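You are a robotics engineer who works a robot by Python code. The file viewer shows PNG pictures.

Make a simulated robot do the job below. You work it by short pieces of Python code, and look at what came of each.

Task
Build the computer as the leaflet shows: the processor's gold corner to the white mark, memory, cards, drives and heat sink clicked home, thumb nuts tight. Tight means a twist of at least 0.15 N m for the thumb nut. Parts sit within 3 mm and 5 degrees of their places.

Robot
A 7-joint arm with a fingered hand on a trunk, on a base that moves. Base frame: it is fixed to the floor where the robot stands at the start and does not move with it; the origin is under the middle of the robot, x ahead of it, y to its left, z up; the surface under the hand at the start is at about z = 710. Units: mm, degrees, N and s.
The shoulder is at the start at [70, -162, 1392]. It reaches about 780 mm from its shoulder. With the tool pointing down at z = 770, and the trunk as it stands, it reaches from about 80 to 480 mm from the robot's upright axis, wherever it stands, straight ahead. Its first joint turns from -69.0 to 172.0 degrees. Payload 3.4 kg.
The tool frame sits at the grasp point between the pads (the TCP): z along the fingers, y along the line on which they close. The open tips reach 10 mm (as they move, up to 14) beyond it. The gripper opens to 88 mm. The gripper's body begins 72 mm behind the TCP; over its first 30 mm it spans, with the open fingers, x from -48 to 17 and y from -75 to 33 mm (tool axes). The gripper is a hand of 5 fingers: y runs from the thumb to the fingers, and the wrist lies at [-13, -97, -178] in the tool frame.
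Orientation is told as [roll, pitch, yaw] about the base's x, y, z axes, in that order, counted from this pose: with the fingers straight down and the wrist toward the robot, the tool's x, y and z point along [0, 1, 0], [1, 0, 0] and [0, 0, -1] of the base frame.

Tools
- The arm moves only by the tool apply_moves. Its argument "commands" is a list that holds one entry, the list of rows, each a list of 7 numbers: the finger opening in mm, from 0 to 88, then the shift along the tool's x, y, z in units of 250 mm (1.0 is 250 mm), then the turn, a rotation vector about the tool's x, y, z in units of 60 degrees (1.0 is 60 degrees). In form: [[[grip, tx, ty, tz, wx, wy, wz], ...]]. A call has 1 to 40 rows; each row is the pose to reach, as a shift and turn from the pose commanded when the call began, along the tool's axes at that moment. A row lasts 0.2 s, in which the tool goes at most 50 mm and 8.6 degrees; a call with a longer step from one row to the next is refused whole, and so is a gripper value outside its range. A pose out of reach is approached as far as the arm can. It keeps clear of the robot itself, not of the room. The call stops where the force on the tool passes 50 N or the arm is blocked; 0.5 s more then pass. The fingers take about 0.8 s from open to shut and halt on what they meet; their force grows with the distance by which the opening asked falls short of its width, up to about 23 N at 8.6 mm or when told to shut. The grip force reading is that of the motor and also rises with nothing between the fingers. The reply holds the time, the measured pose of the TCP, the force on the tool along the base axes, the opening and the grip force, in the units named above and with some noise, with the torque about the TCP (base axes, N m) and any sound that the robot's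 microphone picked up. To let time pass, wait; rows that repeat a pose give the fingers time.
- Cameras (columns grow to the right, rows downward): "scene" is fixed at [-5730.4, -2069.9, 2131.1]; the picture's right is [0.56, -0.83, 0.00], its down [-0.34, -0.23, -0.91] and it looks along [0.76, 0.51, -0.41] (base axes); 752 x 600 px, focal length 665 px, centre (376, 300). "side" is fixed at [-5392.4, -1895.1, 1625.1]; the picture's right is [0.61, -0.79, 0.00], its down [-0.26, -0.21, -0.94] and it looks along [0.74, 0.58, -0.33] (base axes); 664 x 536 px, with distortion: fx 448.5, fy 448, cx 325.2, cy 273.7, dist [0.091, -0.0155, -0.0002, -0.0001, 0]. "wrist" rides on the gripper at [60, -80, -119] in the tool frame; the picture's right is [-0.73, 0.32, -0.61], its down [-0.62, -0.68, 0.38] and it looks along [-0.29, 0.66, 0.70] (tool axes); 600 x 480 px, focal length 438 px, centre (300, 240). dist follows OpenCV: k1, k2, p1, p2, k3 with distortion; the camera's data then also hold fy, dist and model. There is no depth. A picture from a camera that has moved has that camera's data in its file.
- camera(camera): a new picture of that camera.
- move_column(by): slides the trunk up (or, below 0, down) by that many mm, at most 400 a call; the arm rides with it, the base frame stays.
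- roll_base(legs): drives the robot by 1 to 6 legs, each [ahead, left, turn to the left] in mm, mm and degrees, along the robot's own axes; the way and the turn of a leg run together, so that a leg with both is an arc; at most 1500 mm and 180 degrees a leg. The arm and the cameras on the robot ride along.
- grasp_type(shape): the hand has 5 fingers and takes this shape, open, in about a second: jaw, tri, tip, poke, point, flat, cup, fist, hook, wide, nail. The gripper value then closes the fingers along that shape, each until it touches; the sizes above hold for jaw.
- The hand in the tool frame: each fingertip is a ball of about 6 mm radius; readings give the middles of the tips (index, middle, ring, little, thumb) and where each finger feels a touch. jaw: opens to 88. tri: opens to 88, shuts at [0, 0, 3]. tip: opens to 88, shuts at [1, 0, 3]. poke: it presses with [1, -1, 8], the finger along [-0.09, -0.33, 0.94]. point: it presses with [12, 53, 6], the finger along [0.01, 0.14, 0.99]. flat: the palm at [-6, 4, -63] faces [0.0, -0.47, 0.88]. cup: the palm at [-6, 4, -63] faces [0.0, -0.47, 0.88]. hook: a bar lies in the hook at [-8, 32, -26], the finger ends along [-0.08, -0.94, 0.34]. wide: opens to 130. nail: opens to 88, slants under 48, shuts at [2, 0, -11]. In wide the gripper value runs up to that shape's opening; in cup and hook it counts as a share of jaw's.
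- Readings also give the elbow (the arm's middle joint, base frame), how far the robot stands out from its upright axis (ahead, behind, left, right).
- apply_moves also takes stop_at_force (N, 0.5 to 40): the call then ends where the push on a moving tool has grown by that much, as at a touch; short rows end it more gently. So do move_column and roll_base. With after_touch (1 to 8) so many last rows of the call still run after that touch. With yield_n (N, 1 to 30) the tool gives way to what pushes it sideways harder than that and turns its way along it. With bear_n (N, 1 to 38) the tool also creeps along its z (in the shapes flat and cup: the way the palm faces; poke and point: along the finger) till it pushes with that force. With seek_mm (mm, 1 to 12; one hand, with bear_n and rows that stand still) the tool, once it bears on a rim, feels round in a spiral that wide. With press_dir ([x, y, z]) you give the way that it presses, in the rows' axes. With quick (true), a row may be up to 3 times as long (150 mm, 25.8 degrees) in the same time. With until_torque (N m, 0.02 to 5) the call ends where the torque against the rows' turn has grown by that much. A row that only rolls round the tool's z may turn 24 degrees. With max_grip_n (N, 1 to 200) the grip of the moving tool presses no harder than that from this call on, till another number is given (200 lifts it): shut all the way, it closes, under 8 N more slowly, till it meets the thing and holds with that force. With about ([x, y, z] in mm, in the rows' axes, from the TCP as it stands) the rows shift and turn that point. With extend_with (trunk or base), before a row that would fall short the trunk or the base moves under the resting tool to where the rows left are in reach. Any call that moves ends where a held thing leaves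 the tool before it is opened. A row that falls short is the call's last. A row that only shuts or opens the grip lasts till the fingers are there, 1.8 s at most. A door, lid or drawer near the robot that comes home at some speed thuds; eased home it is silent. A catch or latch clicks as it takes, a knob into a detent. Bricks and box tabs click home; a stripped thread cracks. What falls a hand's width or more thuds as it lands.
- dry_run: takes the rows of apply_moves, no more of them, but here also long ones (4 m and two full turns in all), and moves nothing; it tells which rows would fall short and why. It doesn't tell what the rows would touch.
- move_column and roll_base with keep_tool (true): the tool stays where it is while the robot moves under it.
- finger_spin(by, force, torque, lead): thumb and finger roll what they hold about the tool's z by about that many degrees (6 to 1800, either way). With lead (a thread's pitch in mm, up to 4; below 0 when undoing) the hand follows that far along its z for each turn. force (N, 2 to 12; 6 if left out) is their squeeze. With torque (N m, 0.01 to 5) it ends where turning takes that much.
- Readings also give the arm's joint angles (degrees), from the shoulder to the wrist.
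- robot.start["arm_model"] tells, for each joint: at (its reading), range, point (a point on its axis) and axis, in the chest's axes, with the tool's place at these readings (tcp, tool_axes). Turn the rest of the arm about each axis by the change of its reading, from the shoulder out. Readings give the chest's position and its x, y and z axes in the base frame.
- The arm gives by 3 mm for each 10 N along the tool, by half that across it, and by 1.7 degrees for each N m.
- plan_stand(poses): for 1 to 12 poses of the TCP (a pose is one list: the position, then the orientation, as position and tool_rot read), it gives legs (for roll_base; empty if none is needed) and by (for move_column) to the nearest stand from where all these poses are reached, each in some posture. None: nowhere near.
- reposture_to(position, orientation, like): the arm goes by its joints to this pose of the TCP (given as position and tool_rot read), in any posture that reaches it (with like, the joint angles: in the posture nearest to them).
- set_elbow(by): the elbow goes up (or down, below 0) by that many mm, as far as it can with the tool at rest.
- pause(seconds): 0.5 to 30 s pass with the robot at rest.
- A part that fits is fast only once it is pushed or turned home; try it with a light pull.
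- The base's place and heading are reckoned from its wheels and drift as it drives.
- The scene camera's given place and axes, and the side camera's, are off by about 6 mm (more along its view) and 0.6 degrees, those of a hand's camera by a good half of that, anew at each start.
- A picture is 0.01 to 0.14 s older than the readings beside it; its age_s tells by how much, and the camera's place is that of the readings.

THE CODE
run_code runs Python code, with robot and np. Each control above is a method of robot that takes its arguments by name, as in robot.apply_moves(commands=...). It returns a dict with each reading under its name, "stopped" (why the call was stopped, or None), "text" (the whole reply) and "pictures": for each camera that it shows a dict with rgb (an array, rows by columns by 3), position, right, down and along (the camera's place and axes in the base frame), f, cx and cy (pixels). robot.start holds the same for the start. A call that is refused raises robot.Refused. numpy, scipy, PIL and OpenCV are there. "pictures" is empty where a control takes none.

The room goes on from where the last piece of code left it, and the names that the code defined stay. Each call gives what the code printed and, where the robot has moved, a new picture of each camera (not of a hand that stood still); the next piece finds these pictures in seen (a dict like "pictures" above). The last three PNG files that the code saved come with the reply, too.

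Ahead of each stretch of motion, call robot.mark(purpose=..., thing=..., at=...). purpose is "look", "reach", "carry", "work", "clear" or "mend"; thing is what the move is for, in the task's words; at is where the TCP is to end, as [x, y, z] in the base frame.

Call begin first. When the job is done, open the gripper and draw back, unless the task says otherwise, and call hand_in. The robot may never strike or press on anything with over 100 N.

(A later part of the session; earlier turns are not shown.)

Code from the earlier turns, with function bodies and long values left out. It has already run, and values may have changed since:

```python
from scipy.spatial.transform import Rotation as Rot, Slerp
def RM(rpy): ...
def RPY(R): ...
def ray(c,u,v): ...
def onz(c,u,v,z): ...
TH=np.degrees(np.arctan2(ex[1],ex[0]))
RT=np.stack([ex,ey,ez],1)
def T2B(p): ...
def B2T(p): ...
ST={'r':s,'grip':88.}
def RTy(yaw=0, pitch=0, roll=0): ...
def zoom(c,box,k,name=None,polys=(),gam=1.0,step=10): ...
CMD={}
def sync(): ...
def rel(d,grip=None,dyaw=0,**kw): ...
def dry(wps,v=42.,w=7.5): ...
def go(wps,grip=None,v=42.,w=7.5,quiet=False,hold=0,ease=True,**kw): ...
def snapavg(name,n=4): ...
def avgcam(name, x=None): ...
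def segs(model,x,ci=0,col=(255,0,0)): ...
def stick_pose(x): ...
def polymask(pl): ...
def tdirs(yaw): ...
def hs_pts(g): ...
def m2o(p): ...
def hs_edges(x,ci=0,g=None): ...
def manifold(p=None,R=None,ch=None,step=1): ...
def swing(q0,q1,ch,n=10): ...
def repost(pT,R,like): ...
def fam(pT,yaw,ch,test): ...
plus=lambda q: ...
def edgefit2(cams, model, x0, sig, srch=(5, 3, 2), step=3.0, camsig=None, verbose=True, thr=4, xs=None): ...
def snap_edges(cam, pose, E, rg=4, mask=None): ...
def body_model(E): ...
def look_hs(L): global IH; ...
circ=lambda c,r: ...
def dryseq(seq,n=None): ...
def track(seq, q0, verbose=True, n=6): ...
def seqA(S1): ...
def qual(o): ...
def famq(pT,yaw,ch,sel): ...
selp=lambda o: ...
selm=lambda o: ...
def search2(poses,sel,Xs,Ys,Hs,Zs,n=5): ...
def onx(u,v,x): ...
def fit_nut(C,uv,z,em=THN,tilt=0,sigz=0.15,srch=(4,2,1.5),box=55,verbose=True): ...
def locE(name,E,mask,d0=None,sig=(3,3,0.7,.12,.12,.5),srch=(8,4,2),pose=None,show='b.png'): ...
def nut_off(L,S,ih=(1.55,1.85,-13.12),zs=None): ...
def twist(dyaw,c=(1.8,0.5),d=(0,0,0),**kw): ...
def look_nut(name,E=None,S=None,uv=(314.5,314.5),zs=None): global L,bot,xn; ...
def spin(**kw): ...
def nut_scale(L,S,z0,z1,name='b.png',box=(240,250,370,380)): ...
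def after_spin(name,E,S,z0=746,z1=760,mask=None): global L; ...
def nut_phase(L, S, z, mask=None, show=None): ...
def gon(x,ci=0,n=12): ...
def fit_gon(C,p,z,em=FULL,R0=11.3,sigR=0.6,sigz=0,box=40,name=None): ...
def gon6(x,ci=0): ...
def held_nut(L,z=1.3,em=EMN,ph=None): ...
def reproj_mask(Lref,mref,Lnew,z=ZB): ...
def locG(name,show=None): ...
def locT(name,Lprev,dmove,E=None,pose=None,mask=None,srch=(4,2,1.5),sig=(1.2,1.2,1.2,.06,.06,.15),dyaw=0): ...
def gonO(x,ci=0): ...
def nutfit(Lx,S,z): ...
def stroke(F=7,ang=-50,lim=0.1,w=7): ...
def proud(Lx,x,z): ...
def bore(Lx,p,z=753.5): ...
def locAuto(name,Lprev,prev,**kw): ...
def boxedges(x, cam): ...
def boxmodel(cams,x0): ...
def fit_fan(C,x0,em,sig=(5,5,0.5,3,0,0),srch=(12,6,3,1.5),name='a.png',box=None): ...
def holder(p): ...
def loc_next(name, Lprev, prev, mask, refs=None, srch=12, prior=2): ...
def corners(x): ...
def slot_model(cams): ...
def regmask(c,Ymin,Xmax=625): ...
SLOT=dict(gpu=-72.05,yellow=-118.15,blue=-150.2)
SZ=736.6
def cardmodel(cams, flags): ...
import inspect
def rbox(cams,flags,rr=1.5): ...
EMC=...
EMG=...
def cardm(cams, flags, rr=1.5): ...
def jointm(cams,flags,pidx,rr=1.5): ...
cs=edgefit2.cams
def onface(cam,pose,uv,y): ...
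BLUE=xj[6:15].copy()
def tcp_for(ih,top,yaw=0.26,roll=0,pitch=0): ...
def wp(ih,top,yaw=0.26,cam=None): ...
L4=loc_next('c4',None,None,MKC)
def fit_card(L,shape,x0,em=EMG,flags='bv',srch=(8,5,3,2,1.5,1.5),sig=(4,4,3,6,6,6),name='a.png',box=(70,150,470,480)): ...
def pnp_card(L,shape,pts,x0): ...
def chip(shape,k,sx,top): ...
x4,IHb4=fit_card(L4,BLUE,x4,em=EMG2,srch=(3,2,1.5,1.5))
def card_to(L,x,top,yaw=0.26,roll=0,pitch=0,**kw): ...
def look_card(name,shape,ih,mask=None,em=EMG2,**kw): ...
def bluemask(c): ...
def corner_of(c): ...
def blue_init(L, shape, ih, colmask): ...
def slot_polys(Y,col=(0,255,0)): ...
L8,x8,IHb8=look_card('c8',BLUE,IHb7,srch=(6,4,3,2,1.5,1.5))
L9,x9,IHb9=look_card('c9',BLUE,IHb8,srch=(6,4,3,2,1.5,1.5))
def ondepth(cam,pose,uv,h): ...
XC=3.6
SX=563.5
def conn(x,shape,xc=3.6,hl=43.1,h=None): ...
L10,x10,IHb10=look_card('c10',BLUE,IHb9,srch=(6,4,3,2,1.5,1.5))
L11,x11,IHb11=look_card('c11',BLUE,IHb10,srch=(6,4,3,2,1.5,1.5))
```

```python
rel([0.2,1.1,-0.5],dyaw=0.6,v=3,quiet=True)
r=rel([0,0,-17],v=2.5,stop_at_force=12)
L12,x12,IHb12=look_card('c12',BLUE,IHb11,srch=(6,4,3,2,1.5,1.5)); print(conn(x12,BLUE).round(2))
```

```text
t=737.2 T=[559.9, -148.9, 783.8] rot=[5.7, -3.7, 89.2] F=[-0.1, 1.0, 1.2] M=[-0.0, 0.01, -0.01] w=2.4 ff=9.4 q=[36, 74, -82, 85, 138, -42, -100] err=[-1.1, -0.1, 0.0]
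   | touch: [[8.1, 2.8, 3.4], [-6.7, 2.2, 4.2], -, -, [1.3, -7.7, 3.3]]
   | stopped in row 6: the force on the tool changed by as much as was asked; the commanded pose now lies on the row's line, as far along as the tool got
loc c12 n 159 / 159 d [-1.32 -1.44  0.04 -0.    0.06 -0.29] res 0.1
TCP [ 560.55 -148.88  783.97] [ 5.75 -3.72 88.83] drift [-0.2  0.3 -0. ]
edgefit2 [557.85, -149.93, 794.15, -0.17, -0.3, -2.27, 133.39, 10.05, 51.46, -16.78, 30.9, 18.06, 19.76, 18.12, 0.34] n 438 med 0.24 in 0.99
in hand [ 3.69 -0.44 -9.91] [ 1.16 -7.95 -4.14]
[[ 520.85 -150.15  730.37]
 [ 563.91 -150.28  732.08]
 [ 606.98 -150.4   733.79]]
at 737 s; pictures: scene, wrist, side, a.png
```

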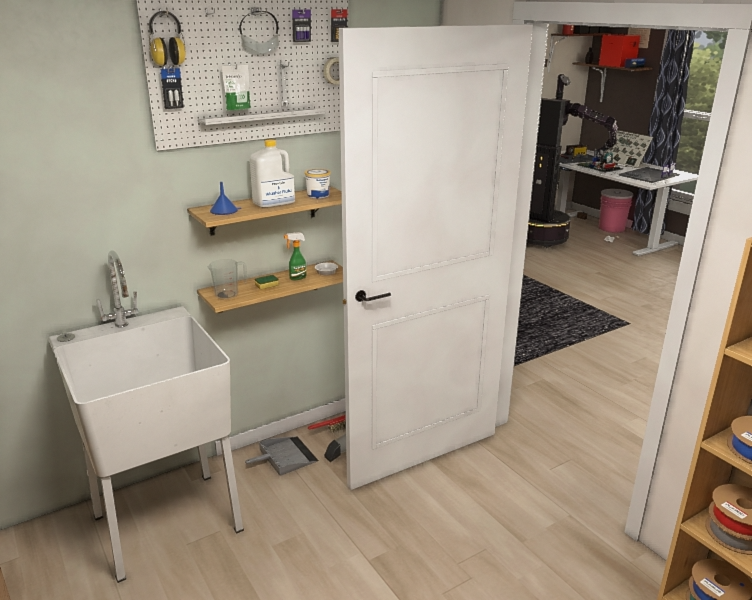

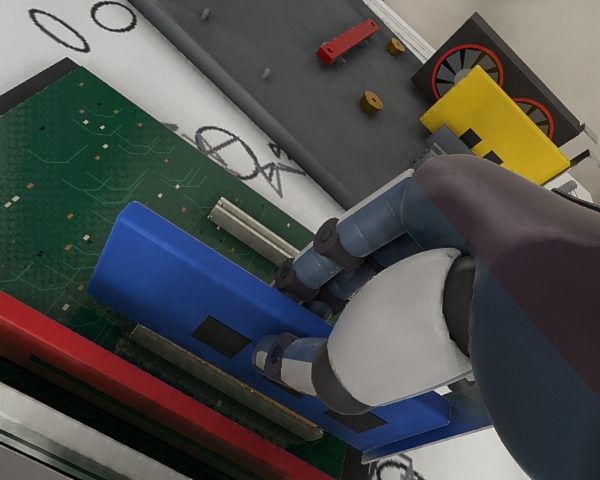

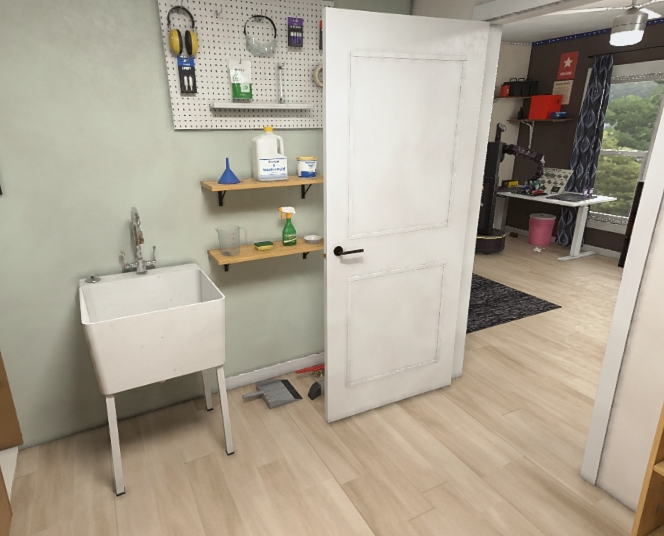

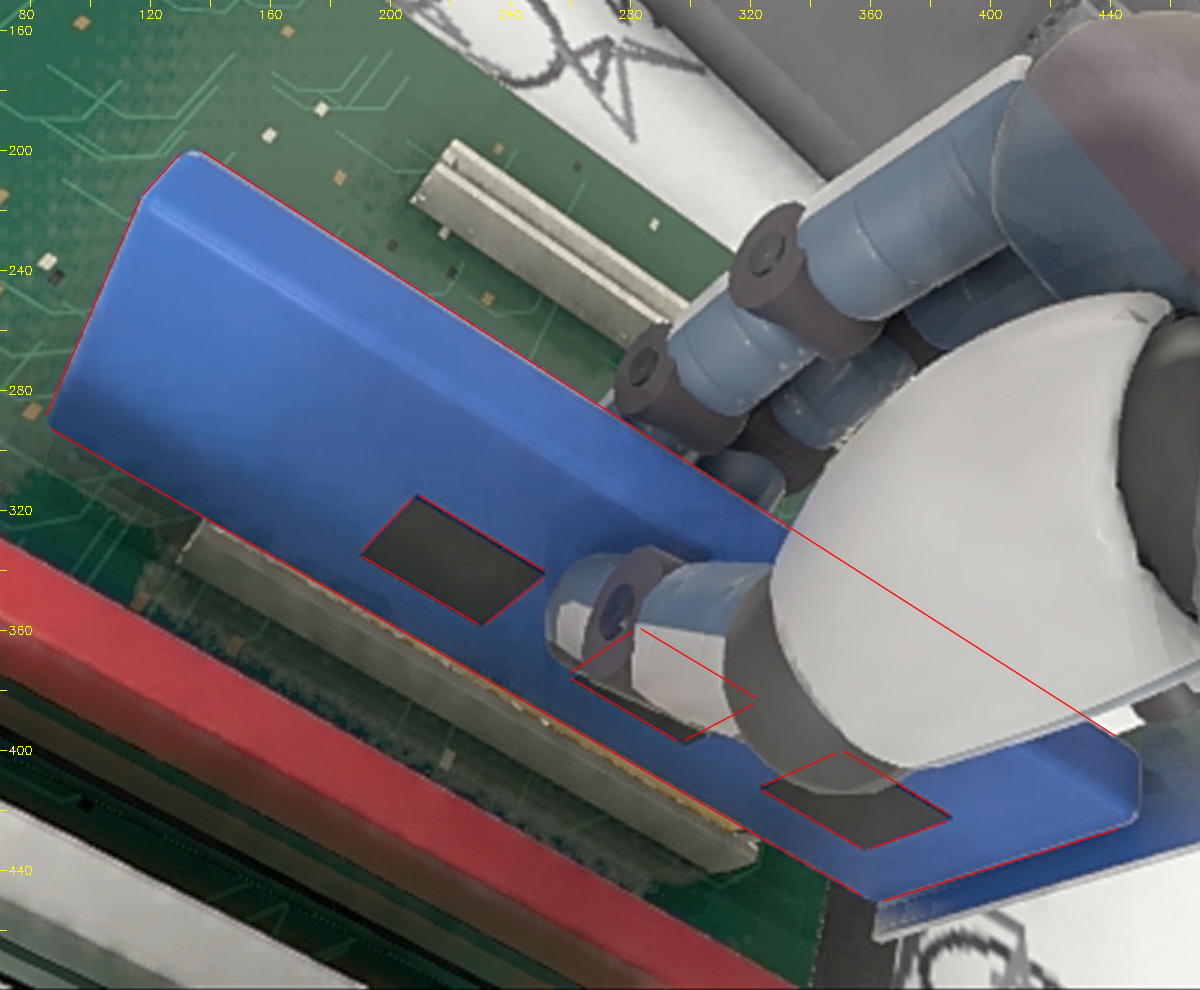

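```python
rel([2.0,-0.2,0],v=3,quiet=True,max_grip_n=15)
r=rel([0,0,-21],v=2.5,stop_at_force=22)
L13,x13,IHb13=look_card('c13',BLUE,IHb12,srch=(8,5,3,2,1.5,1.5)); print(conn(x13,BLUE).round(2))
```

```text
t=740.2 T=[562.2, -149.4, 778.0] rot=[5.8, -3.7, 89.5] F=[-3.8, -1.0, 4.3] M=[0.01, -0.03, 0.04] w=3.4 ff=15.0 q=[36, 73, -81, 83, 138, -43, -101] err=[-0.8, -0.3, 0.0]
   | touch: [[6.6, 4.1, 3.4], [-9.0, 4.4, 3.2], -, -, [0.7, -5.8, 2.4]]
   | heard: snap
   | stopped in row 9: the force on the tool changed by as much as was asked; the commanded pose now lies on the row's line, as far along as the tool got
loc c13 n 167 / 167 d [-0.68  0.95  0.58 -0.02 -0.04 -0.34] res 0.11
TCP [ 562.03 -148.6   778.4 ] [ 5.74 -3.72 89.07] drift [-0.3  0.9  0.6]
edgefit2 [559.96, -148.5, 791.37, -0.02, -1.95, -0.32, 133.39, 10.05, 51.46, -16.78, 30.9, 18.06, 19.76, 18.12, 0.34] n 434 med 0.24 in 1.0
in hand [  3.35   0.91 -12.66] [ 0.94 -6.01 -5.77]
[[ 520.81 -150.61  728.92]
 [ 563.91 -150.62  729.16]
 [ 607.01 -150.63  729.41]]
at 740 s; pictures: scene, wrist, side, a.png
```

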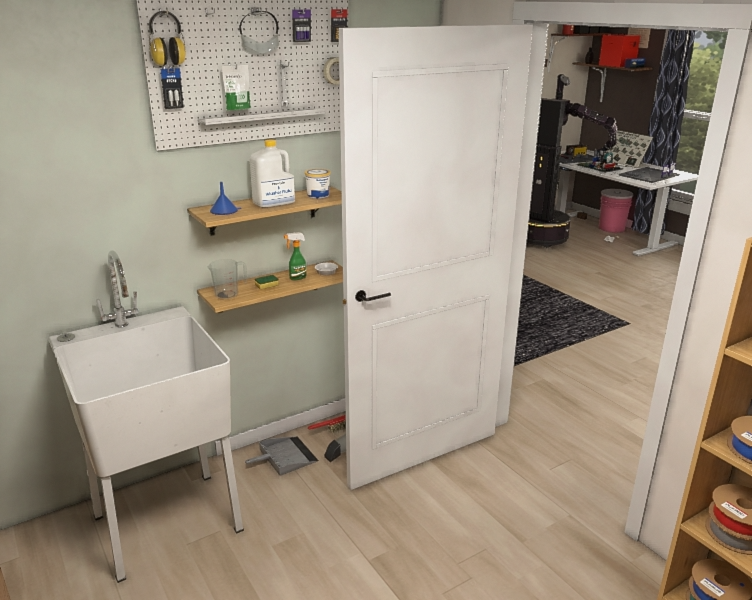

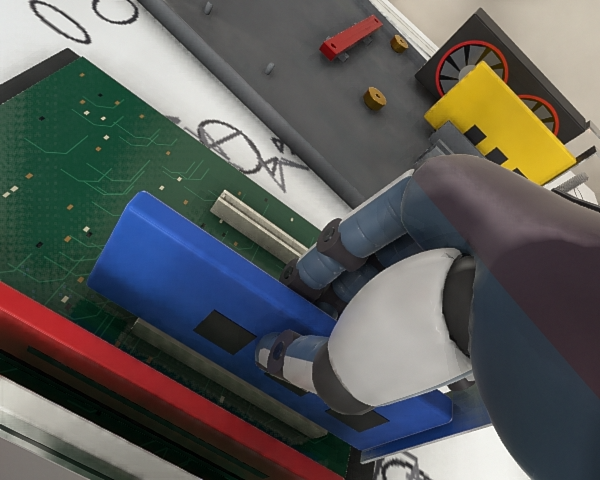

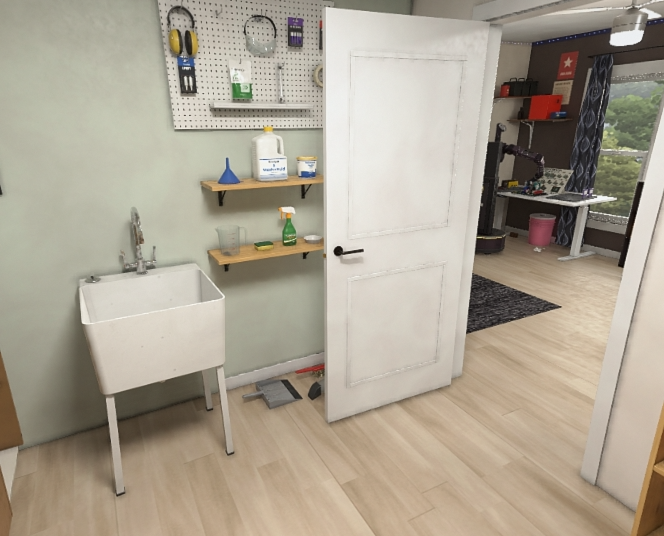

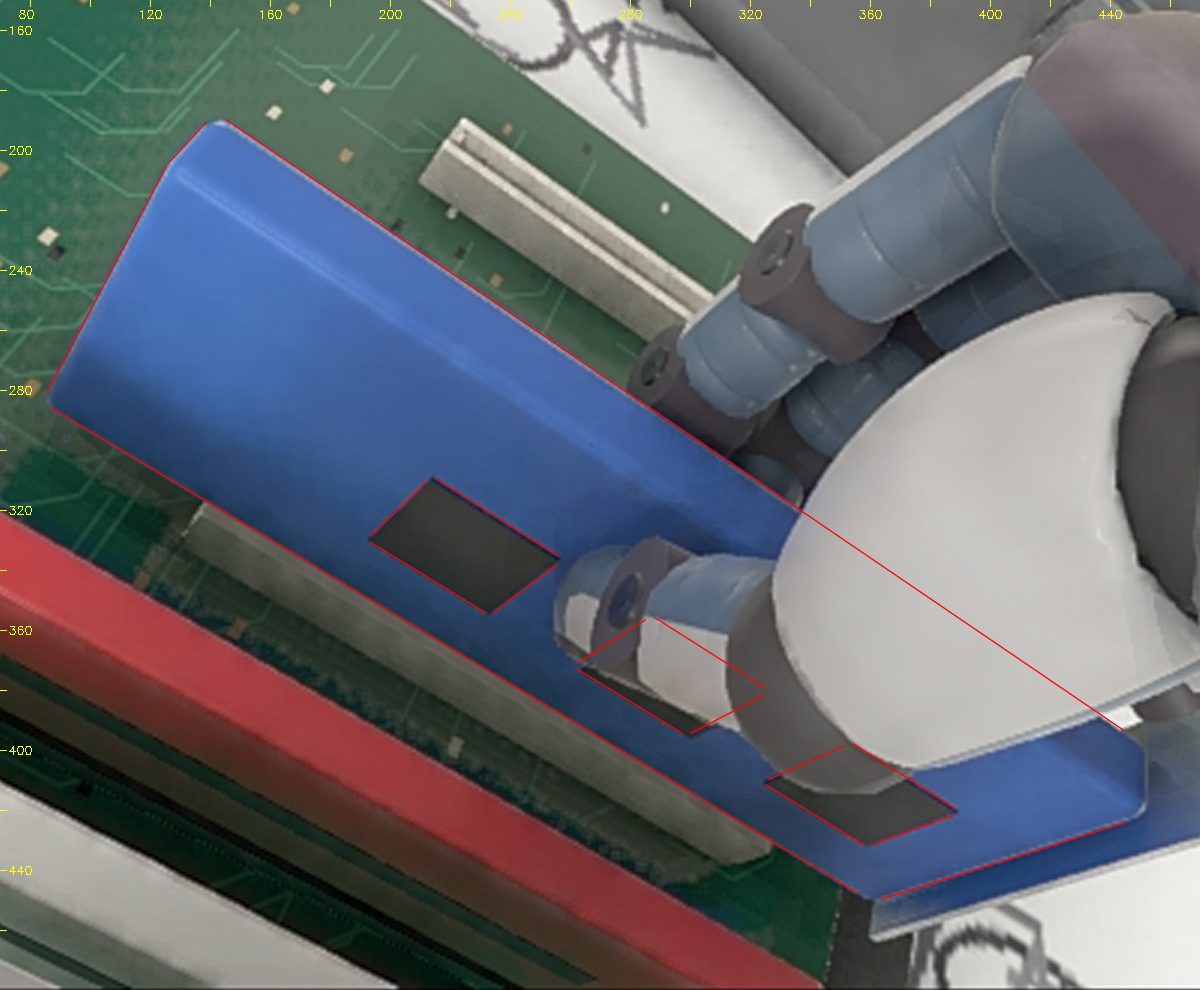

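```python
r=rel([-0.6,-0.5,4.5],v=4,hold=2)
L14,x14,IHb14=look_card('c14',BLUE,IHb13,srch=(6,4,3,2,1.5,1.5)); print(conn(x14,BLUE).round(2))
```

```text
t=741.0 T=[562.0, -149.9, 778.5] rot=[5.8, -3.7, 89.5] F=[-1.9, 0.6, -1.8] M=[0.02, -0.01, 0.02] w=3.4 ff=14.9 q=[36, 73, -81, 83, 138, -43, -101] err=[-0.5, -0.3, -4.0]
   | mean force: [-2.08, 1.92, -0.75]
   | touch: [[5.6, 4.3, 4.4], [-9.8, 4.7, 2.9], -, -, [0.4, -5.8, 1.8]]
loc c14 n 170 / 170 d [-0.54  0.26  0.44 -0.01 -0.04 -0.34] res 0.11
TCP [ 561.87 -149.21  778.78] [ 5.74 -3.73 89.05] drift [-0.2  0.8  0.5]
edgefit2 [559.96, -149.15, 791.25, -0.05, -1.26, -0.31, 133.39, 10.05, 51.46, -16.78, 30.9, 18.06, 19.76, 18.12, 0.34] n 431 med 0.24 in 1.0
in hand [  3.14   0.83 -12.19] [ 0.92 -5.99 -5.08]
[[ 520.8  -150.48  728.79]
 [ 563.9  -150.52  729.02]
 [ 607.   -150.56  729.25]]
at 741 s; pictures: scene, wrist, side, a.png
```

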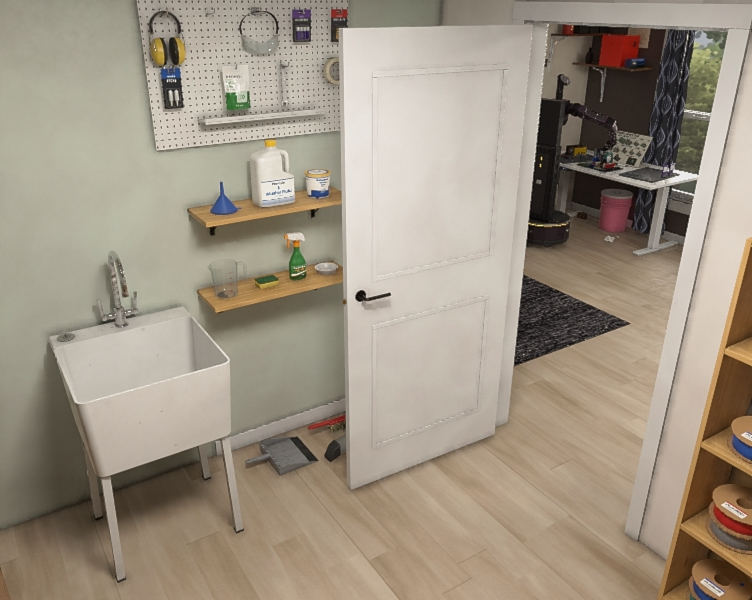

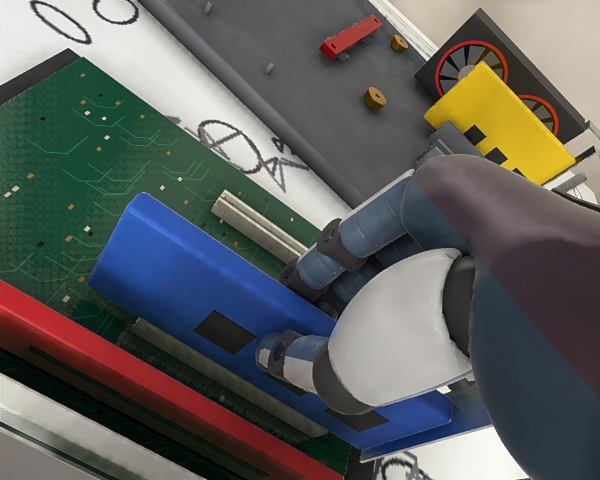

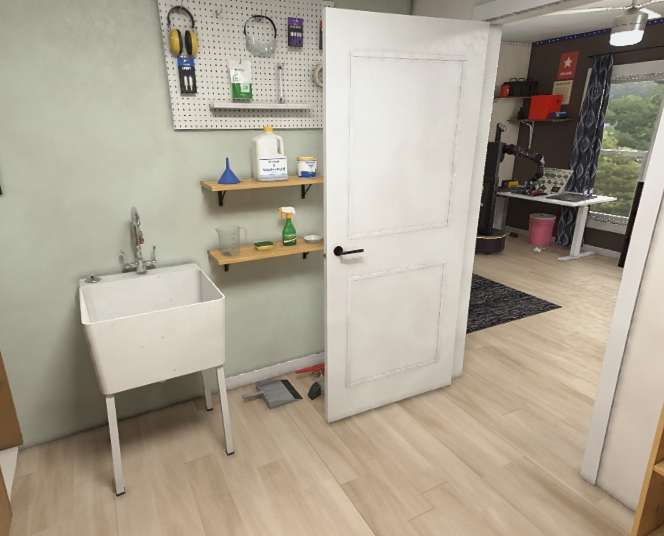

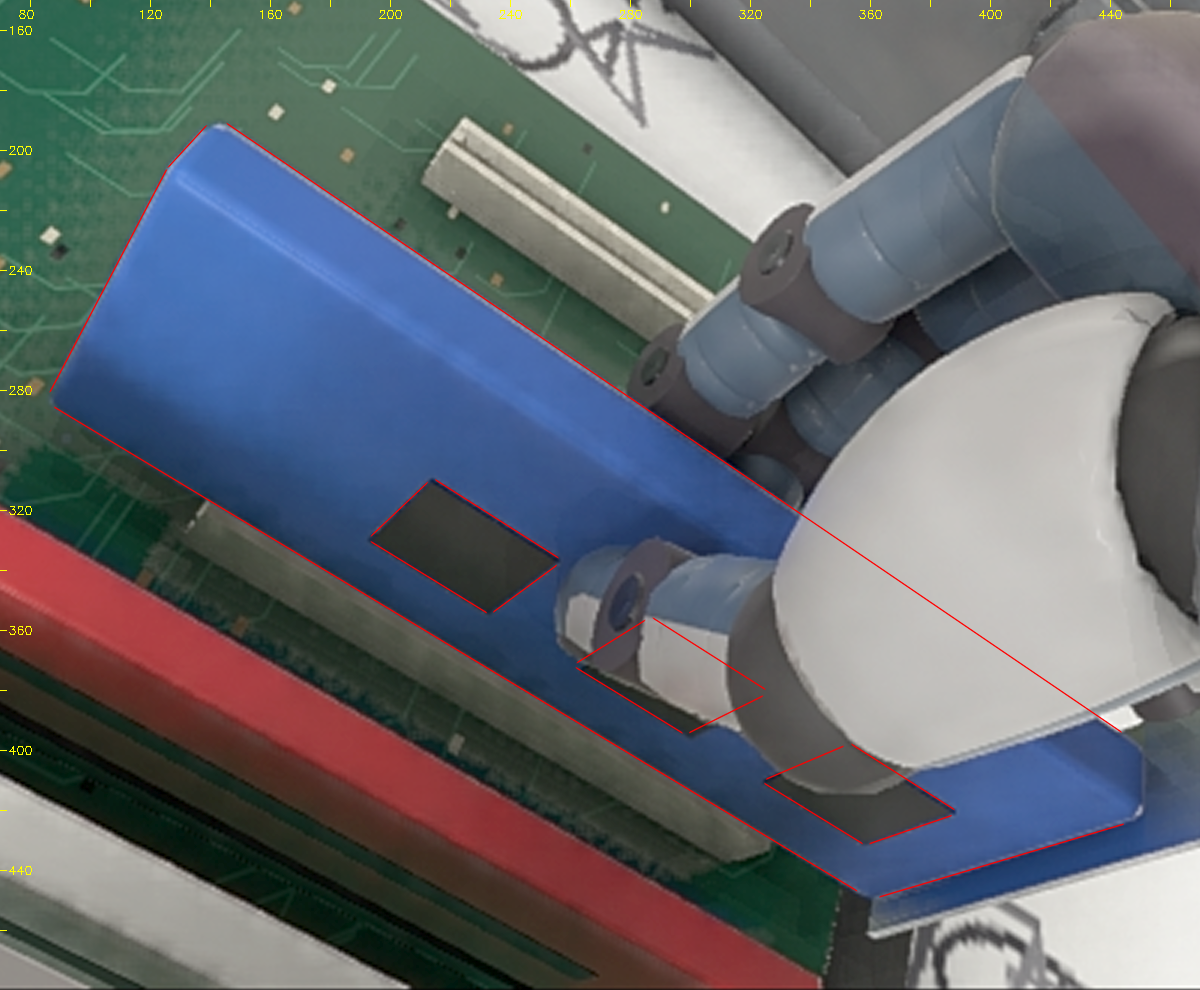

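```python
r=rel([-0.3,0,3.0],v=4,hold=2)
L15,x15,IHb15=look_card('c15',BLUE,IHb14,srch=(6,4,3,2,1.5,1.5)); print(conn(x15,BLUE).round(2))
```

```text
t=741.7 T=[561.0, -151.6, 778.4] rot=[5.7, -3.7, 89.3] F=[-2.4, -0.2, -8.3] M=[0.01, 0.0, 0.05] w=2.9 ff=15.2 q=[36, 73, -81, 84, 137, -43, -100] err=[-1.1, -2.1, -7.1]
   | mean force: [-2.09, 1.84, -7.67]
   | touch: [[5.8, 4.1, 4.9], [-8.5, 3.4, 3.2], -, -, [0.7, -6.5, 2.4]]
loc c15 n 167 / 167 d [ 0.5   0.51  0.67 -0.06  0.08 -0.3 ] res 0.1
TCP [ 561.85 -149.34  779.54] [ 5.78 -3.67 88.97] drift [0.5 0.9 0.5]
edgefit2 [560.02, -149.54, 791.24, -0.04, -0.85, -0.22, 133.39, 10.05, 51.46, -16.78, 30.9, 18.06, 19.76, 18.12, 0.34] n 428 med 0.24 in 1.0
in hand [  2.99   0.52 -11.45] [ 1.   -5.93 -4.62]
[[ 520.76 -150.42  728.83]
 [ 563.86 -150.46  729.  ]
 [ 606.96 -150.49  729.16]]
at 742 s; pictures: scene, wrist, side, a.png
```

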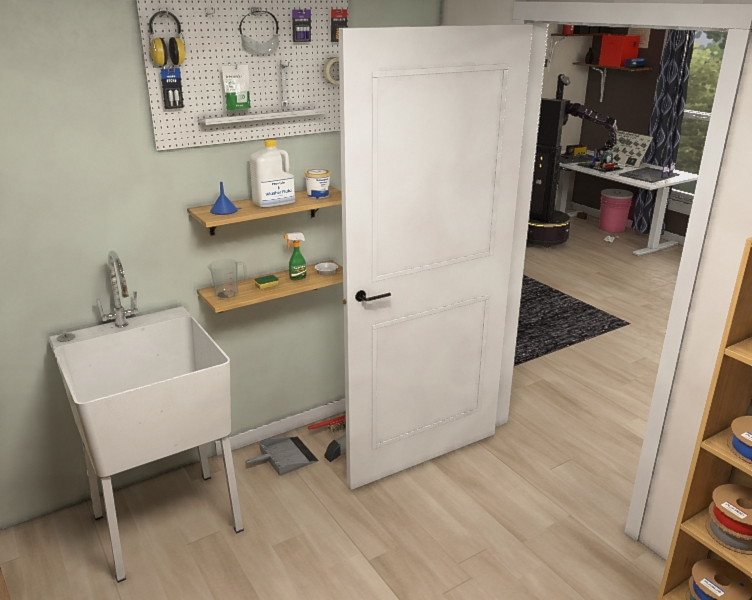

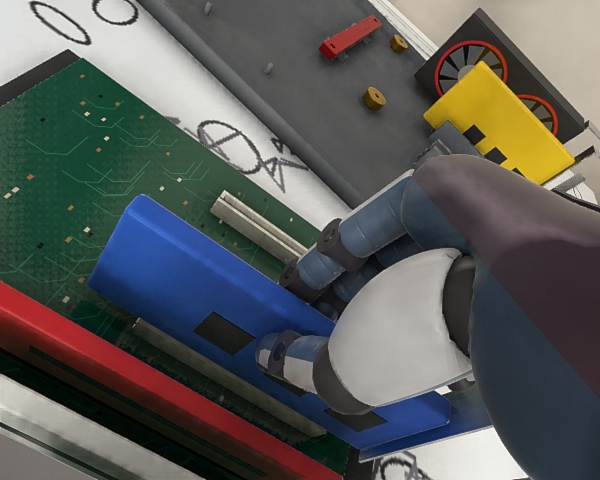

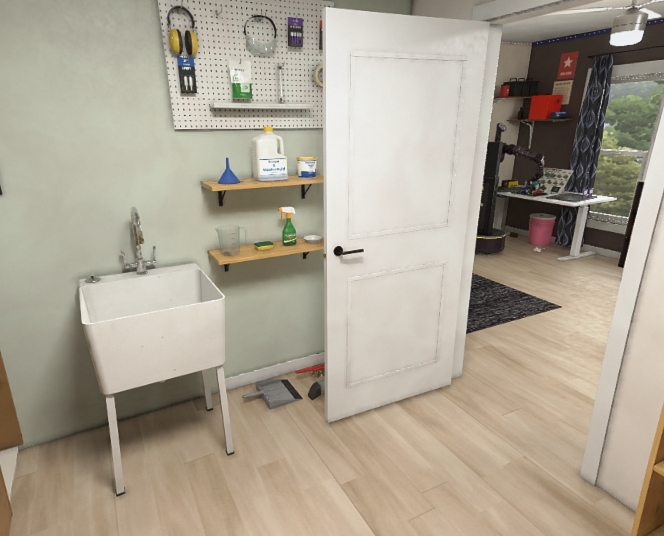

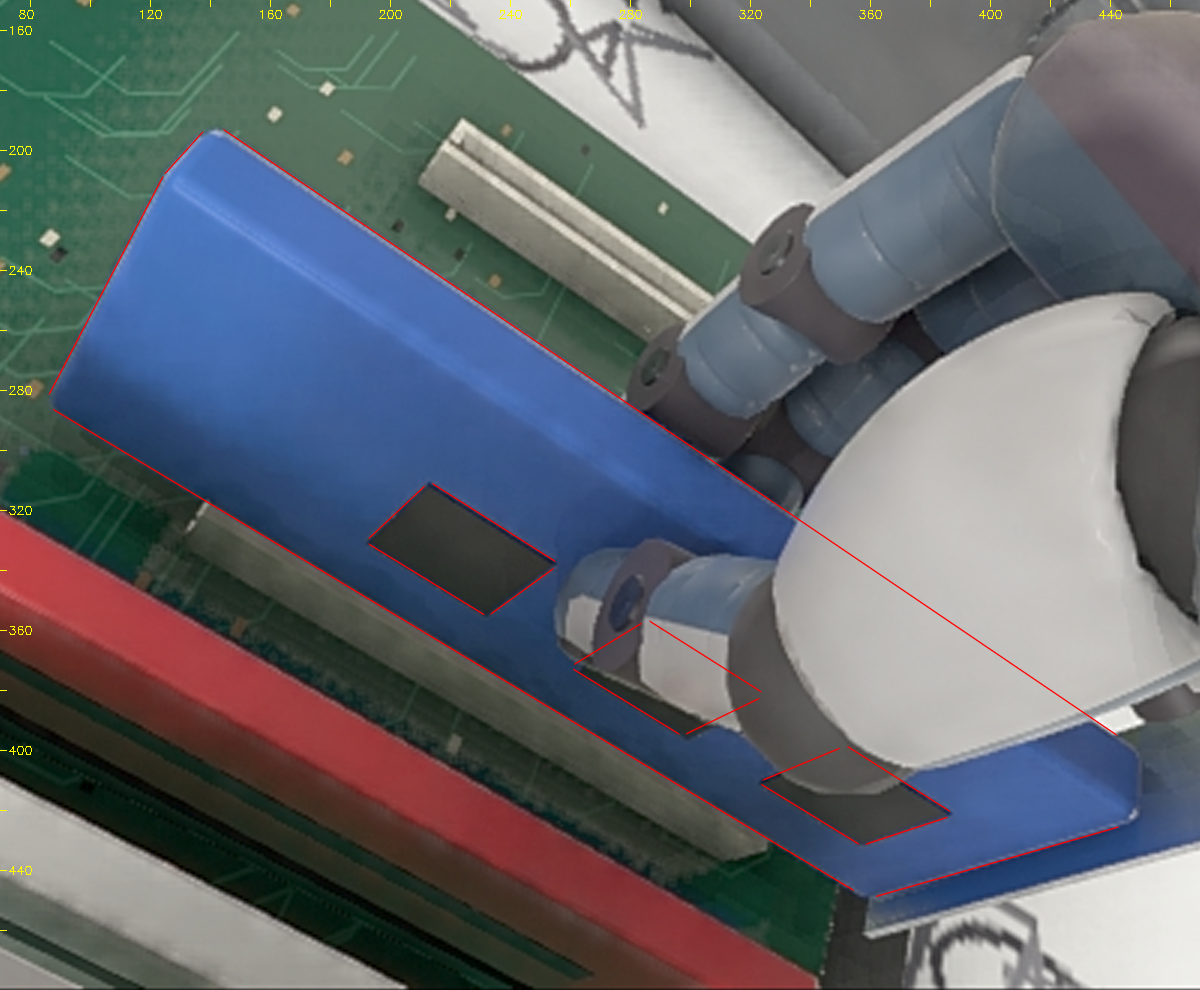

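```python
C0c,C1c,C3c=[dict(c) for c in cs]   # jointly corrected cameras of the blue fit
C0c['emask']=polymask([(236,380),(240,370),(330,365),(330,440),(236,440)])&polymask([(108,292),(128,274),(224,344),(204,360)])
C1c['emask']=EMC&polymask([(193,208),(226,174),(300,232),(280,270)]); 
C3c['emask']=EMG&polymask([(70,275),(138,190),(152,192),(440,400),(335,468)])
yp=stick_pose([710.2,200.9,797.2,-10.7,-0.3,0])
for uv in [(164,285),(186,300.5),(204,313),(225,327.5),(239,337.5),(258.5,351),(245,358),(226,344.5)]: print(onface(C0c,yp,uv,-5.1).round(1))
```

```text
[-25.8  -5.1 -49.1]
[ -7.9  -5.1 -49. ]
[  7.2  -5.1 -48.8]
[ 25.3  -5.1 -48.4]
[ 37.9  -5.1 -48.5]
[ 55.8  -5.1 -48.2]
[ 57.1  -5.1 -68.5]
[ 38.7  -5.1 -68.1]
at 742 s; pictures: none, as the robot has not moved
```

```python
ym=cardm([C0c,C1c,C3c],['fv','',''])
y0=[708.5,199.0,795.5,-10.7,0,0,133.4,10.05,70.5,-16.8,30.9,18.06,38.8,18.1,0.34]
xy=edgefit2([C0c,C1c,C3c],ym,y0,[3,3,3,1,2,1,2,0.2,3,2,0.5,0.3,3,0.5,0.1],srch=(6,4,3,2,1.5,1.5),step=2,camsig=[.25,.25,.25,.04,.04,.04]); csy=edgefit2.cams
zoom(csy[0],(85,195,350,380),4,'a.png',gam=0.7,polys=segs(ym,xy,0))
zoom(csy[1],(160,30,440,320),4,'b.png',gam=0.7,polys=segs(ym,xy,1))
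```

```text
edgefit2 [708.88, 199.65, 798.62, -10.72, -3.46, -0.13, 134.14, 10.22, 73.71, -16.86, 30.95, 17.9, 43.18, 17.72, 0.31] n 608 med 0.01 in 0.99
[[ 0.   -0.02 -0.06 -0.   -0.    0.  ]
 [ 0.04 -0.19 -0.06 -0.02  0.   -0.01]
 [-0.04  0.2   0.1   0.02 -0.    0.01]]
at 742 s; pictures: a.png, b.png
```

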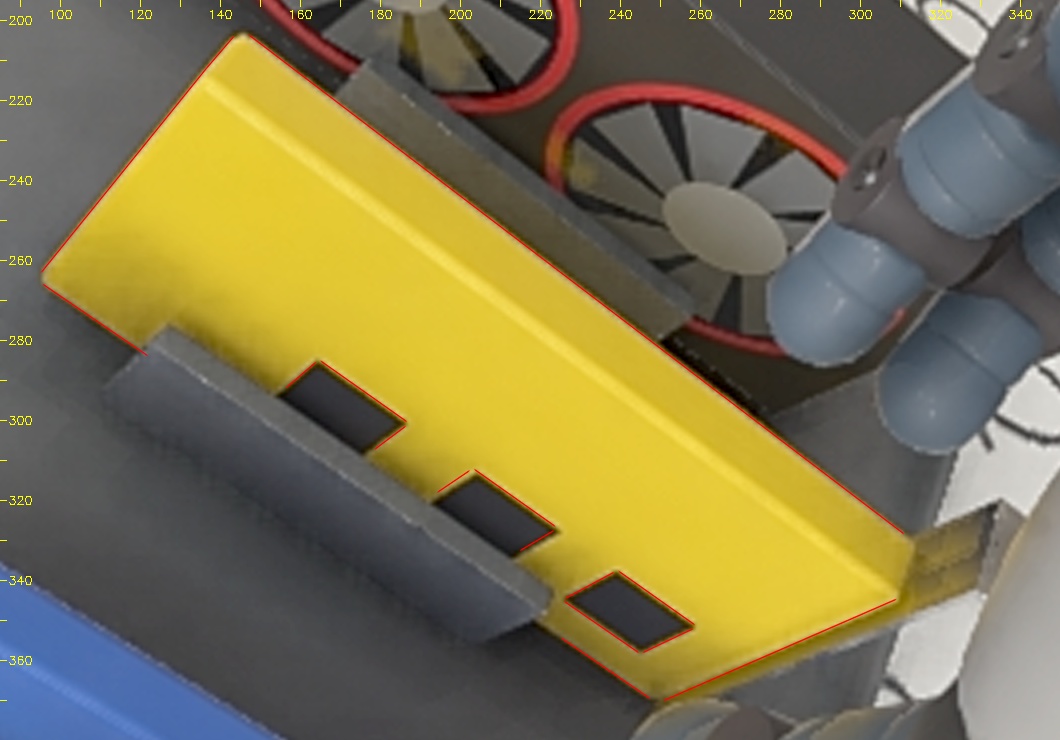

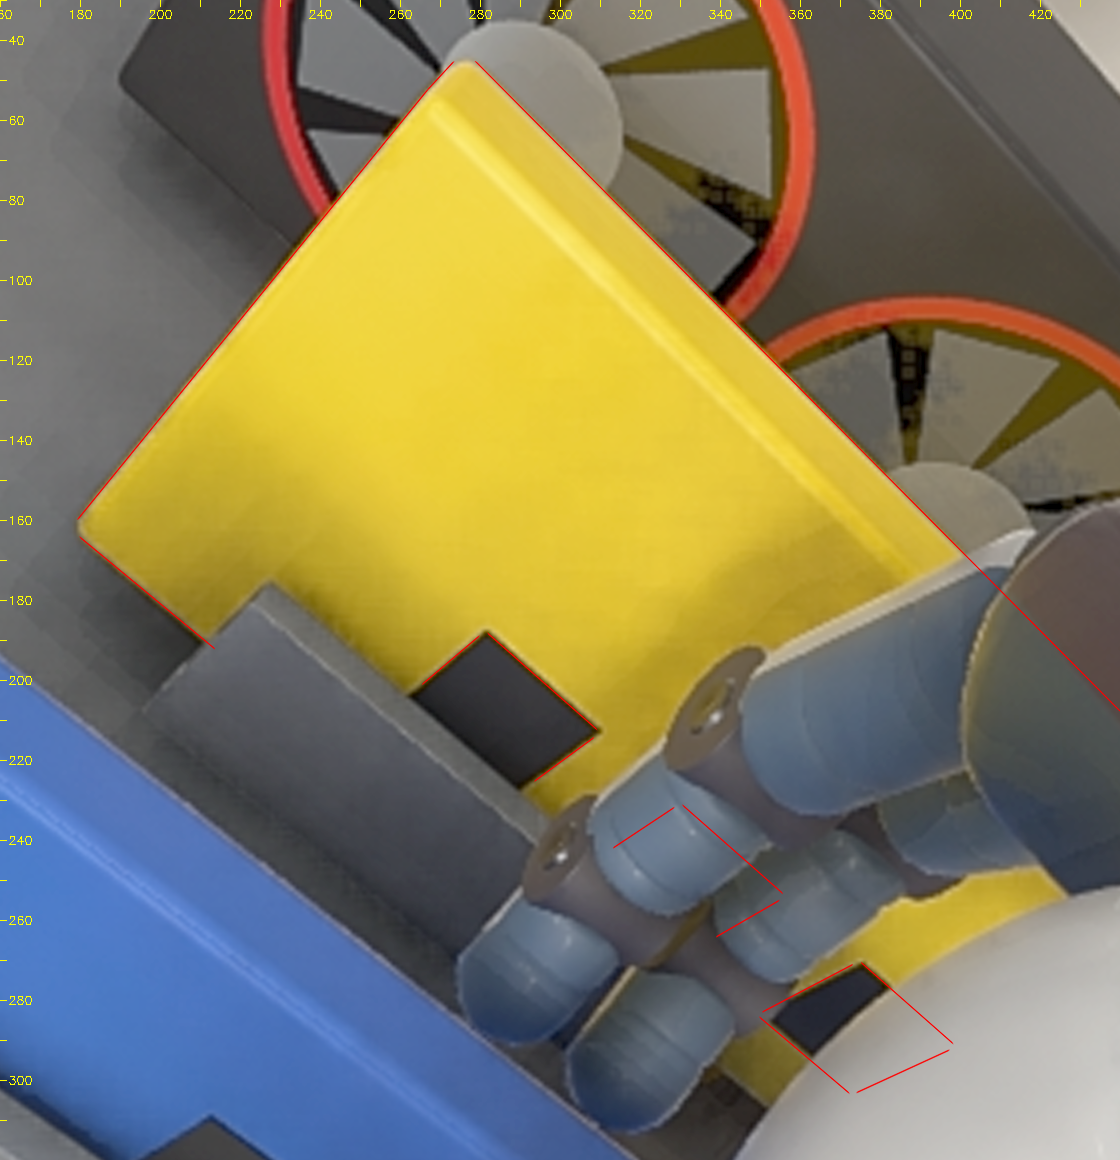

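```python
YEL=xy[6:15].copy(); o,R=stick_pose(xy[:6]); tg=o+R@[3.6,1.0,-9]; print(tg)
robot.mark(purpose='clear',thing='blue card',at=T2B([561,-150,830]).tolist())
p=CMD['p'].copy(); R0=CMD['R'].copy()
r=go([(p+T2B([0,0,-3]),R0,26)],hold=1,quiet=True,max_grip_n=200)
robot.mark(purpose='reach',thing='yellow card',at=T2B(tg).tolist())
Rt=RTy(79.0,pitch=0.2); off=T2B([0.6,0.3,-1.5])
W=[(p+T2B([0,0,45]),R0,30),(T2B([590,-90,875]),RTy(87),30),(T2B([700,170,860]),Rt,30),(T2B([tg[0],tg[1],830])+off,Rt,30),(T2B(tg)+off,Rt,30)]
r=go(W,v=38,hold=1)
snapavg('y1'); Y1=avgcam('y1'); Y1['emask']=EMC&polymask([(130,380),(150,340),(300,420),(280,450)])
m1=cardm([Y1],['v']); zoom(Y1,(0,0,600,480),2,'a.png',gam=0.7,polys=segs(m1,xy,0),step=20)
```

```text
[712.52266979 199.42788031 789.58838857]
t=746.9 T=[661.1, 87.6, 861.0] rot=[5.8, -3.4, 147.2] F=[-0.4, -0.1, 1.3] M=[-0.03, 0.03, 0.02] w=30.1 ff=0.0 q=[83, 15, -139, 40, 164, -80, -127] err=[0.0, 0.0, 0.0]
   | out of reach, approached as far as the arm can: row 16 (row 16: joint 5, 6 at its end (1 is at the shoulder); short by 13.0 mm and 0.0 degrees)
at 747 s; pictures: scene, wrist, side, a.png
```

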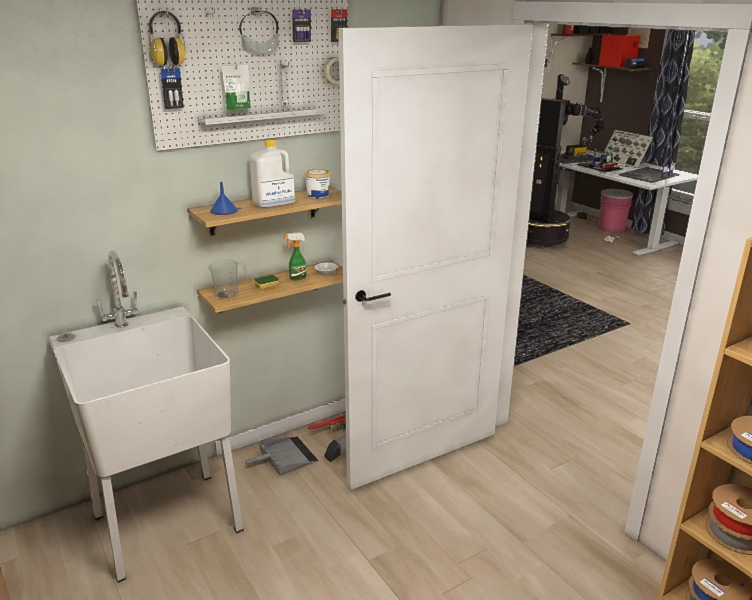

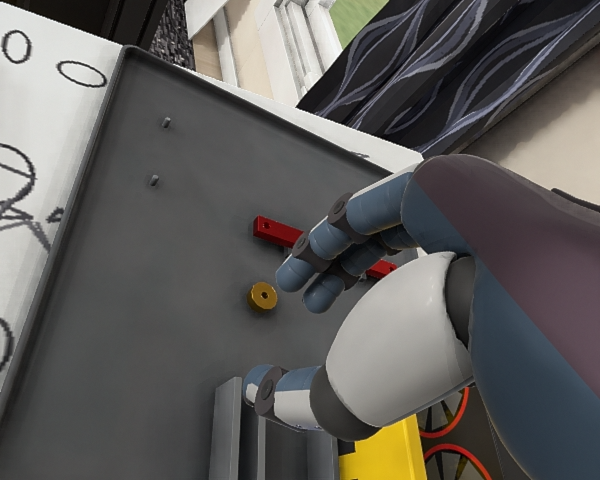

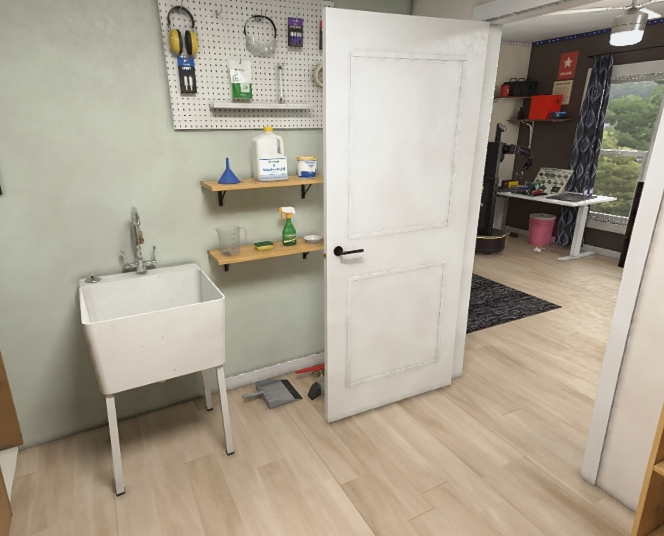

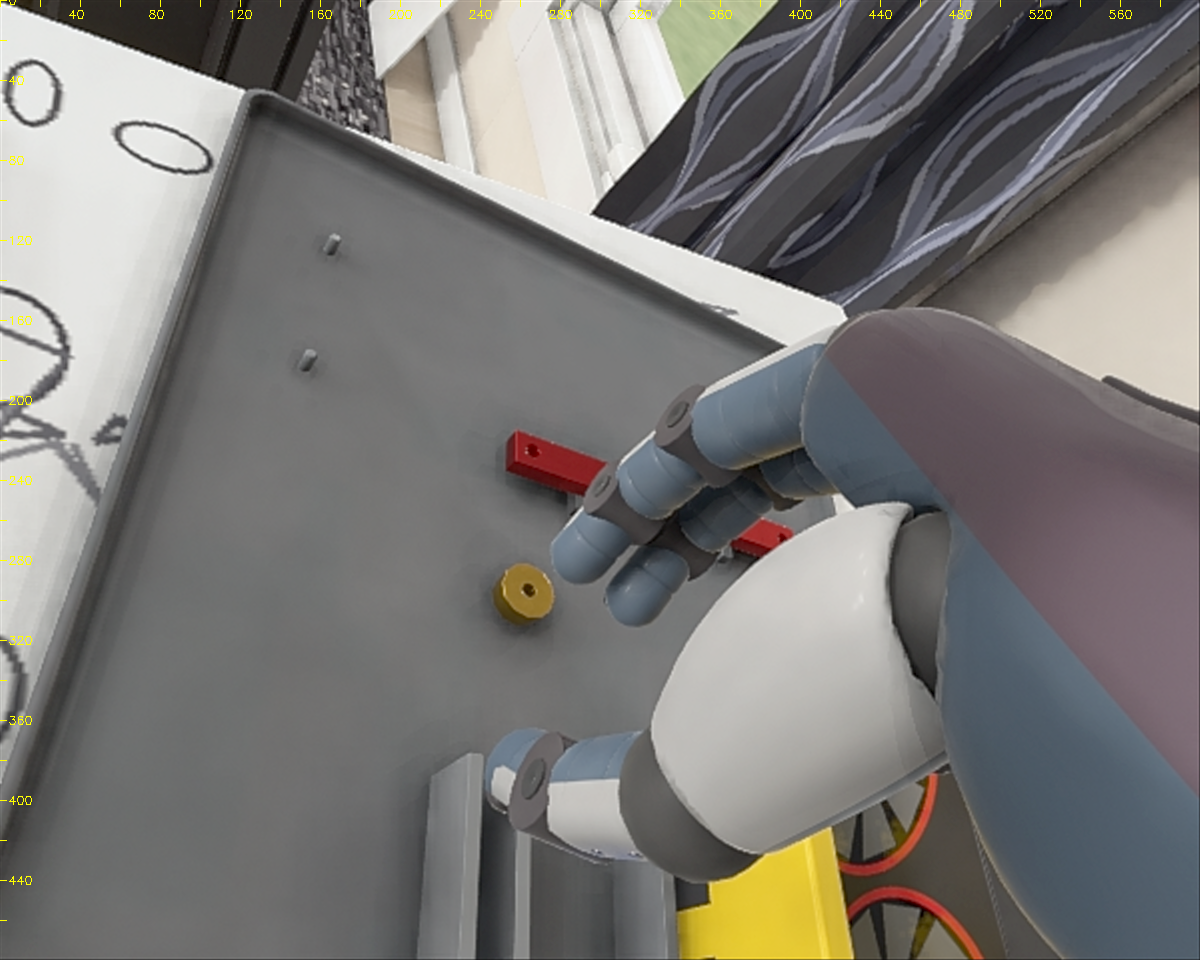

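```python
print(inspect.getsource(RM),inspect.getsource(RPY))
R0=np.array([[0,1,0],[1,0,0],[0,0,-1.]]); sync()
print(RPY(CMD['R'])-[0,0,TH],ST['r']['elbow'],ST['r']['chest position'])
# which short global names do my helpers rely on?
import types,builtins
used=set()
def walk(co):
    used.update(co.co_names)
    for c in co.co_consts:
        if isinstance(c,types.CodeType): walk(c)
for k,v in list(globals().items()):
    if isinstance(v,types.FunctionType) and v.__globals__ is globals(): walk(v.__code__)
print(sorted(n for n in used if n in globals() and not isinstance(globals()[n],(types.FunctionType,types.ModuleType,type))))
Rt=RTy(79.0,pitch=0.2)
W=[(T2B([700,170,860]),Rt,30),(T2B([tg[0],tg[1],830])+off,Rt,30),(T2B(tg)+off,Rt,30)]
dry(W)
```

```text
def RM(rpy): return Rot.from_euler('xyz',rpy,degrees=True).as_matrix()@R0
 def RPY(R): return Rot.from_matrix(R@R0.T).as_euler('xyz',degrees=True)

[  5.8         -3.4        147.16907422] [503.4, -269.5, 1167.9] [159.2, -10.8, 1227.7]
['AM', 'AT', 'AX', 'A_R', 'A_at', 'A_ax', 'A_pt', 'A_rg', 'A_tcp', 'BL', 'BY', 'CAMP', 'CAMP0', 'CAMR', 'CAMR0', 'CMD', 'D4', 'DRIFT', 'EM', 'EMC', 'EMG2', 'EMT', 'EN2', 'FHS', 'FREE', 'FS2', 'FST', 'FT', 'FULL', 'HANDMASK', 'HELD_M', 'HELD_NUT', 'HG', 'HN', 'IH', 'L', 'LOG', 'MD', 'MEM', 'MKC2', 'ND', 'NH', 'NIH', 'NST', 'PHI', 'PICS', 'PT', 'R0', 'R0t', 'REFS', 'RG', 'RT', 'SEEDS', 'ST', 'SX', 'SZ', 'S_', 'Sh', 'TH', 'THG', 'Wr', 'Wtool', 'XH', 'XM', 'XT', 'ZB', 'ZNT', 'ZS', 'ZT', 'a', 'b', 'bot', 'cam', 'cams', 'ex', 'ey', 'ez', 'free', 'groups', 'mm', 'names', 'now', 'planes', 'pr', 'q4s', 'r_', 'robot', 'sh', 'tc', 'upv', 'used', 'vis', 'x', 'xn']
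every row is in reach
at 747 s; pictures: scene, wrist, side
```

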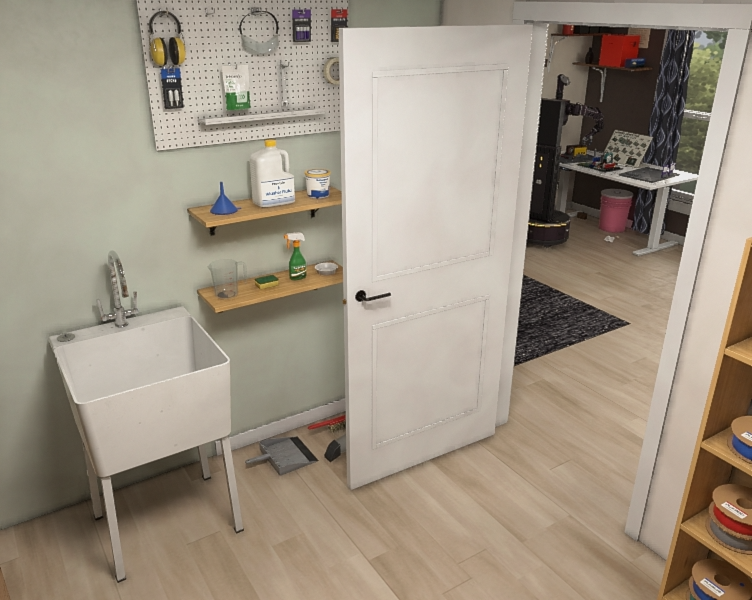

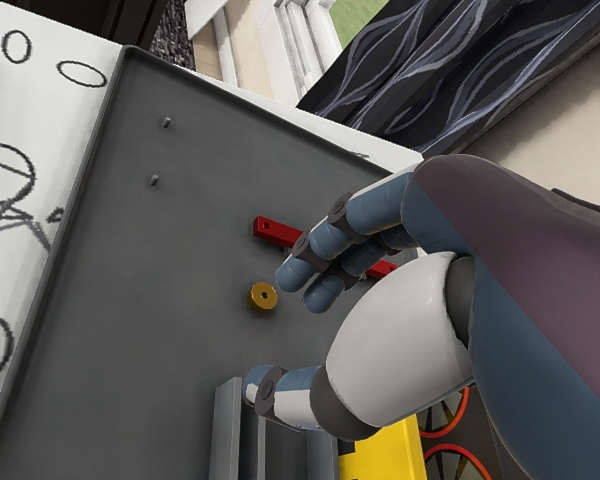

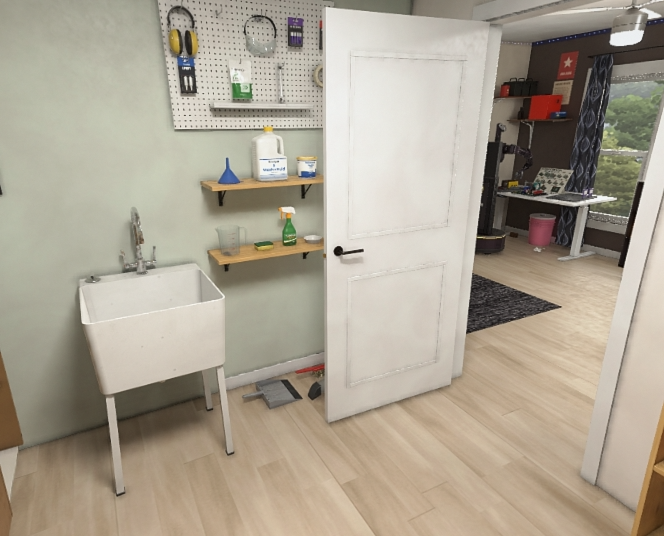

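```python
def RM(rpy,_R0=R0.copy()): return Rot.from_euler('xyz',rpy,degrees=True).as_matrix()@_R0
def RPY(R,_R0=R0.copy()): return Rot.from_matrix(R@_R0.T).as_euler('xyz',degrees=True)
robot.mark(purpose='mend',thing='yellow card',at=T2B(tg).tolist())
r=go(W,v=38,hold=1)
snapavg('y1'); Y1=avgcam('y1'); Y1['emask']=EMC
m1=cardm([Y1],['v']); zoom(Y1,(0,0,600,480),2,'a.png',gam=0.7,polys=segs(m1,xy,0),step=20)
```

```text
t=749.9 T=[714.3, 198.1, 789.4] rot=[0.1, 0.2, 78.9] F=[-0.2, -0.7, 0.3] M=[-0.01, -0.03, 0.0] w=30.1 ff=0.0 q=[70, 17, -113, 49, 130, -27, -55] err=[1.2, -1.7, 1.3]
at 750 s; pictures: scene, wrist, side, a.png
```

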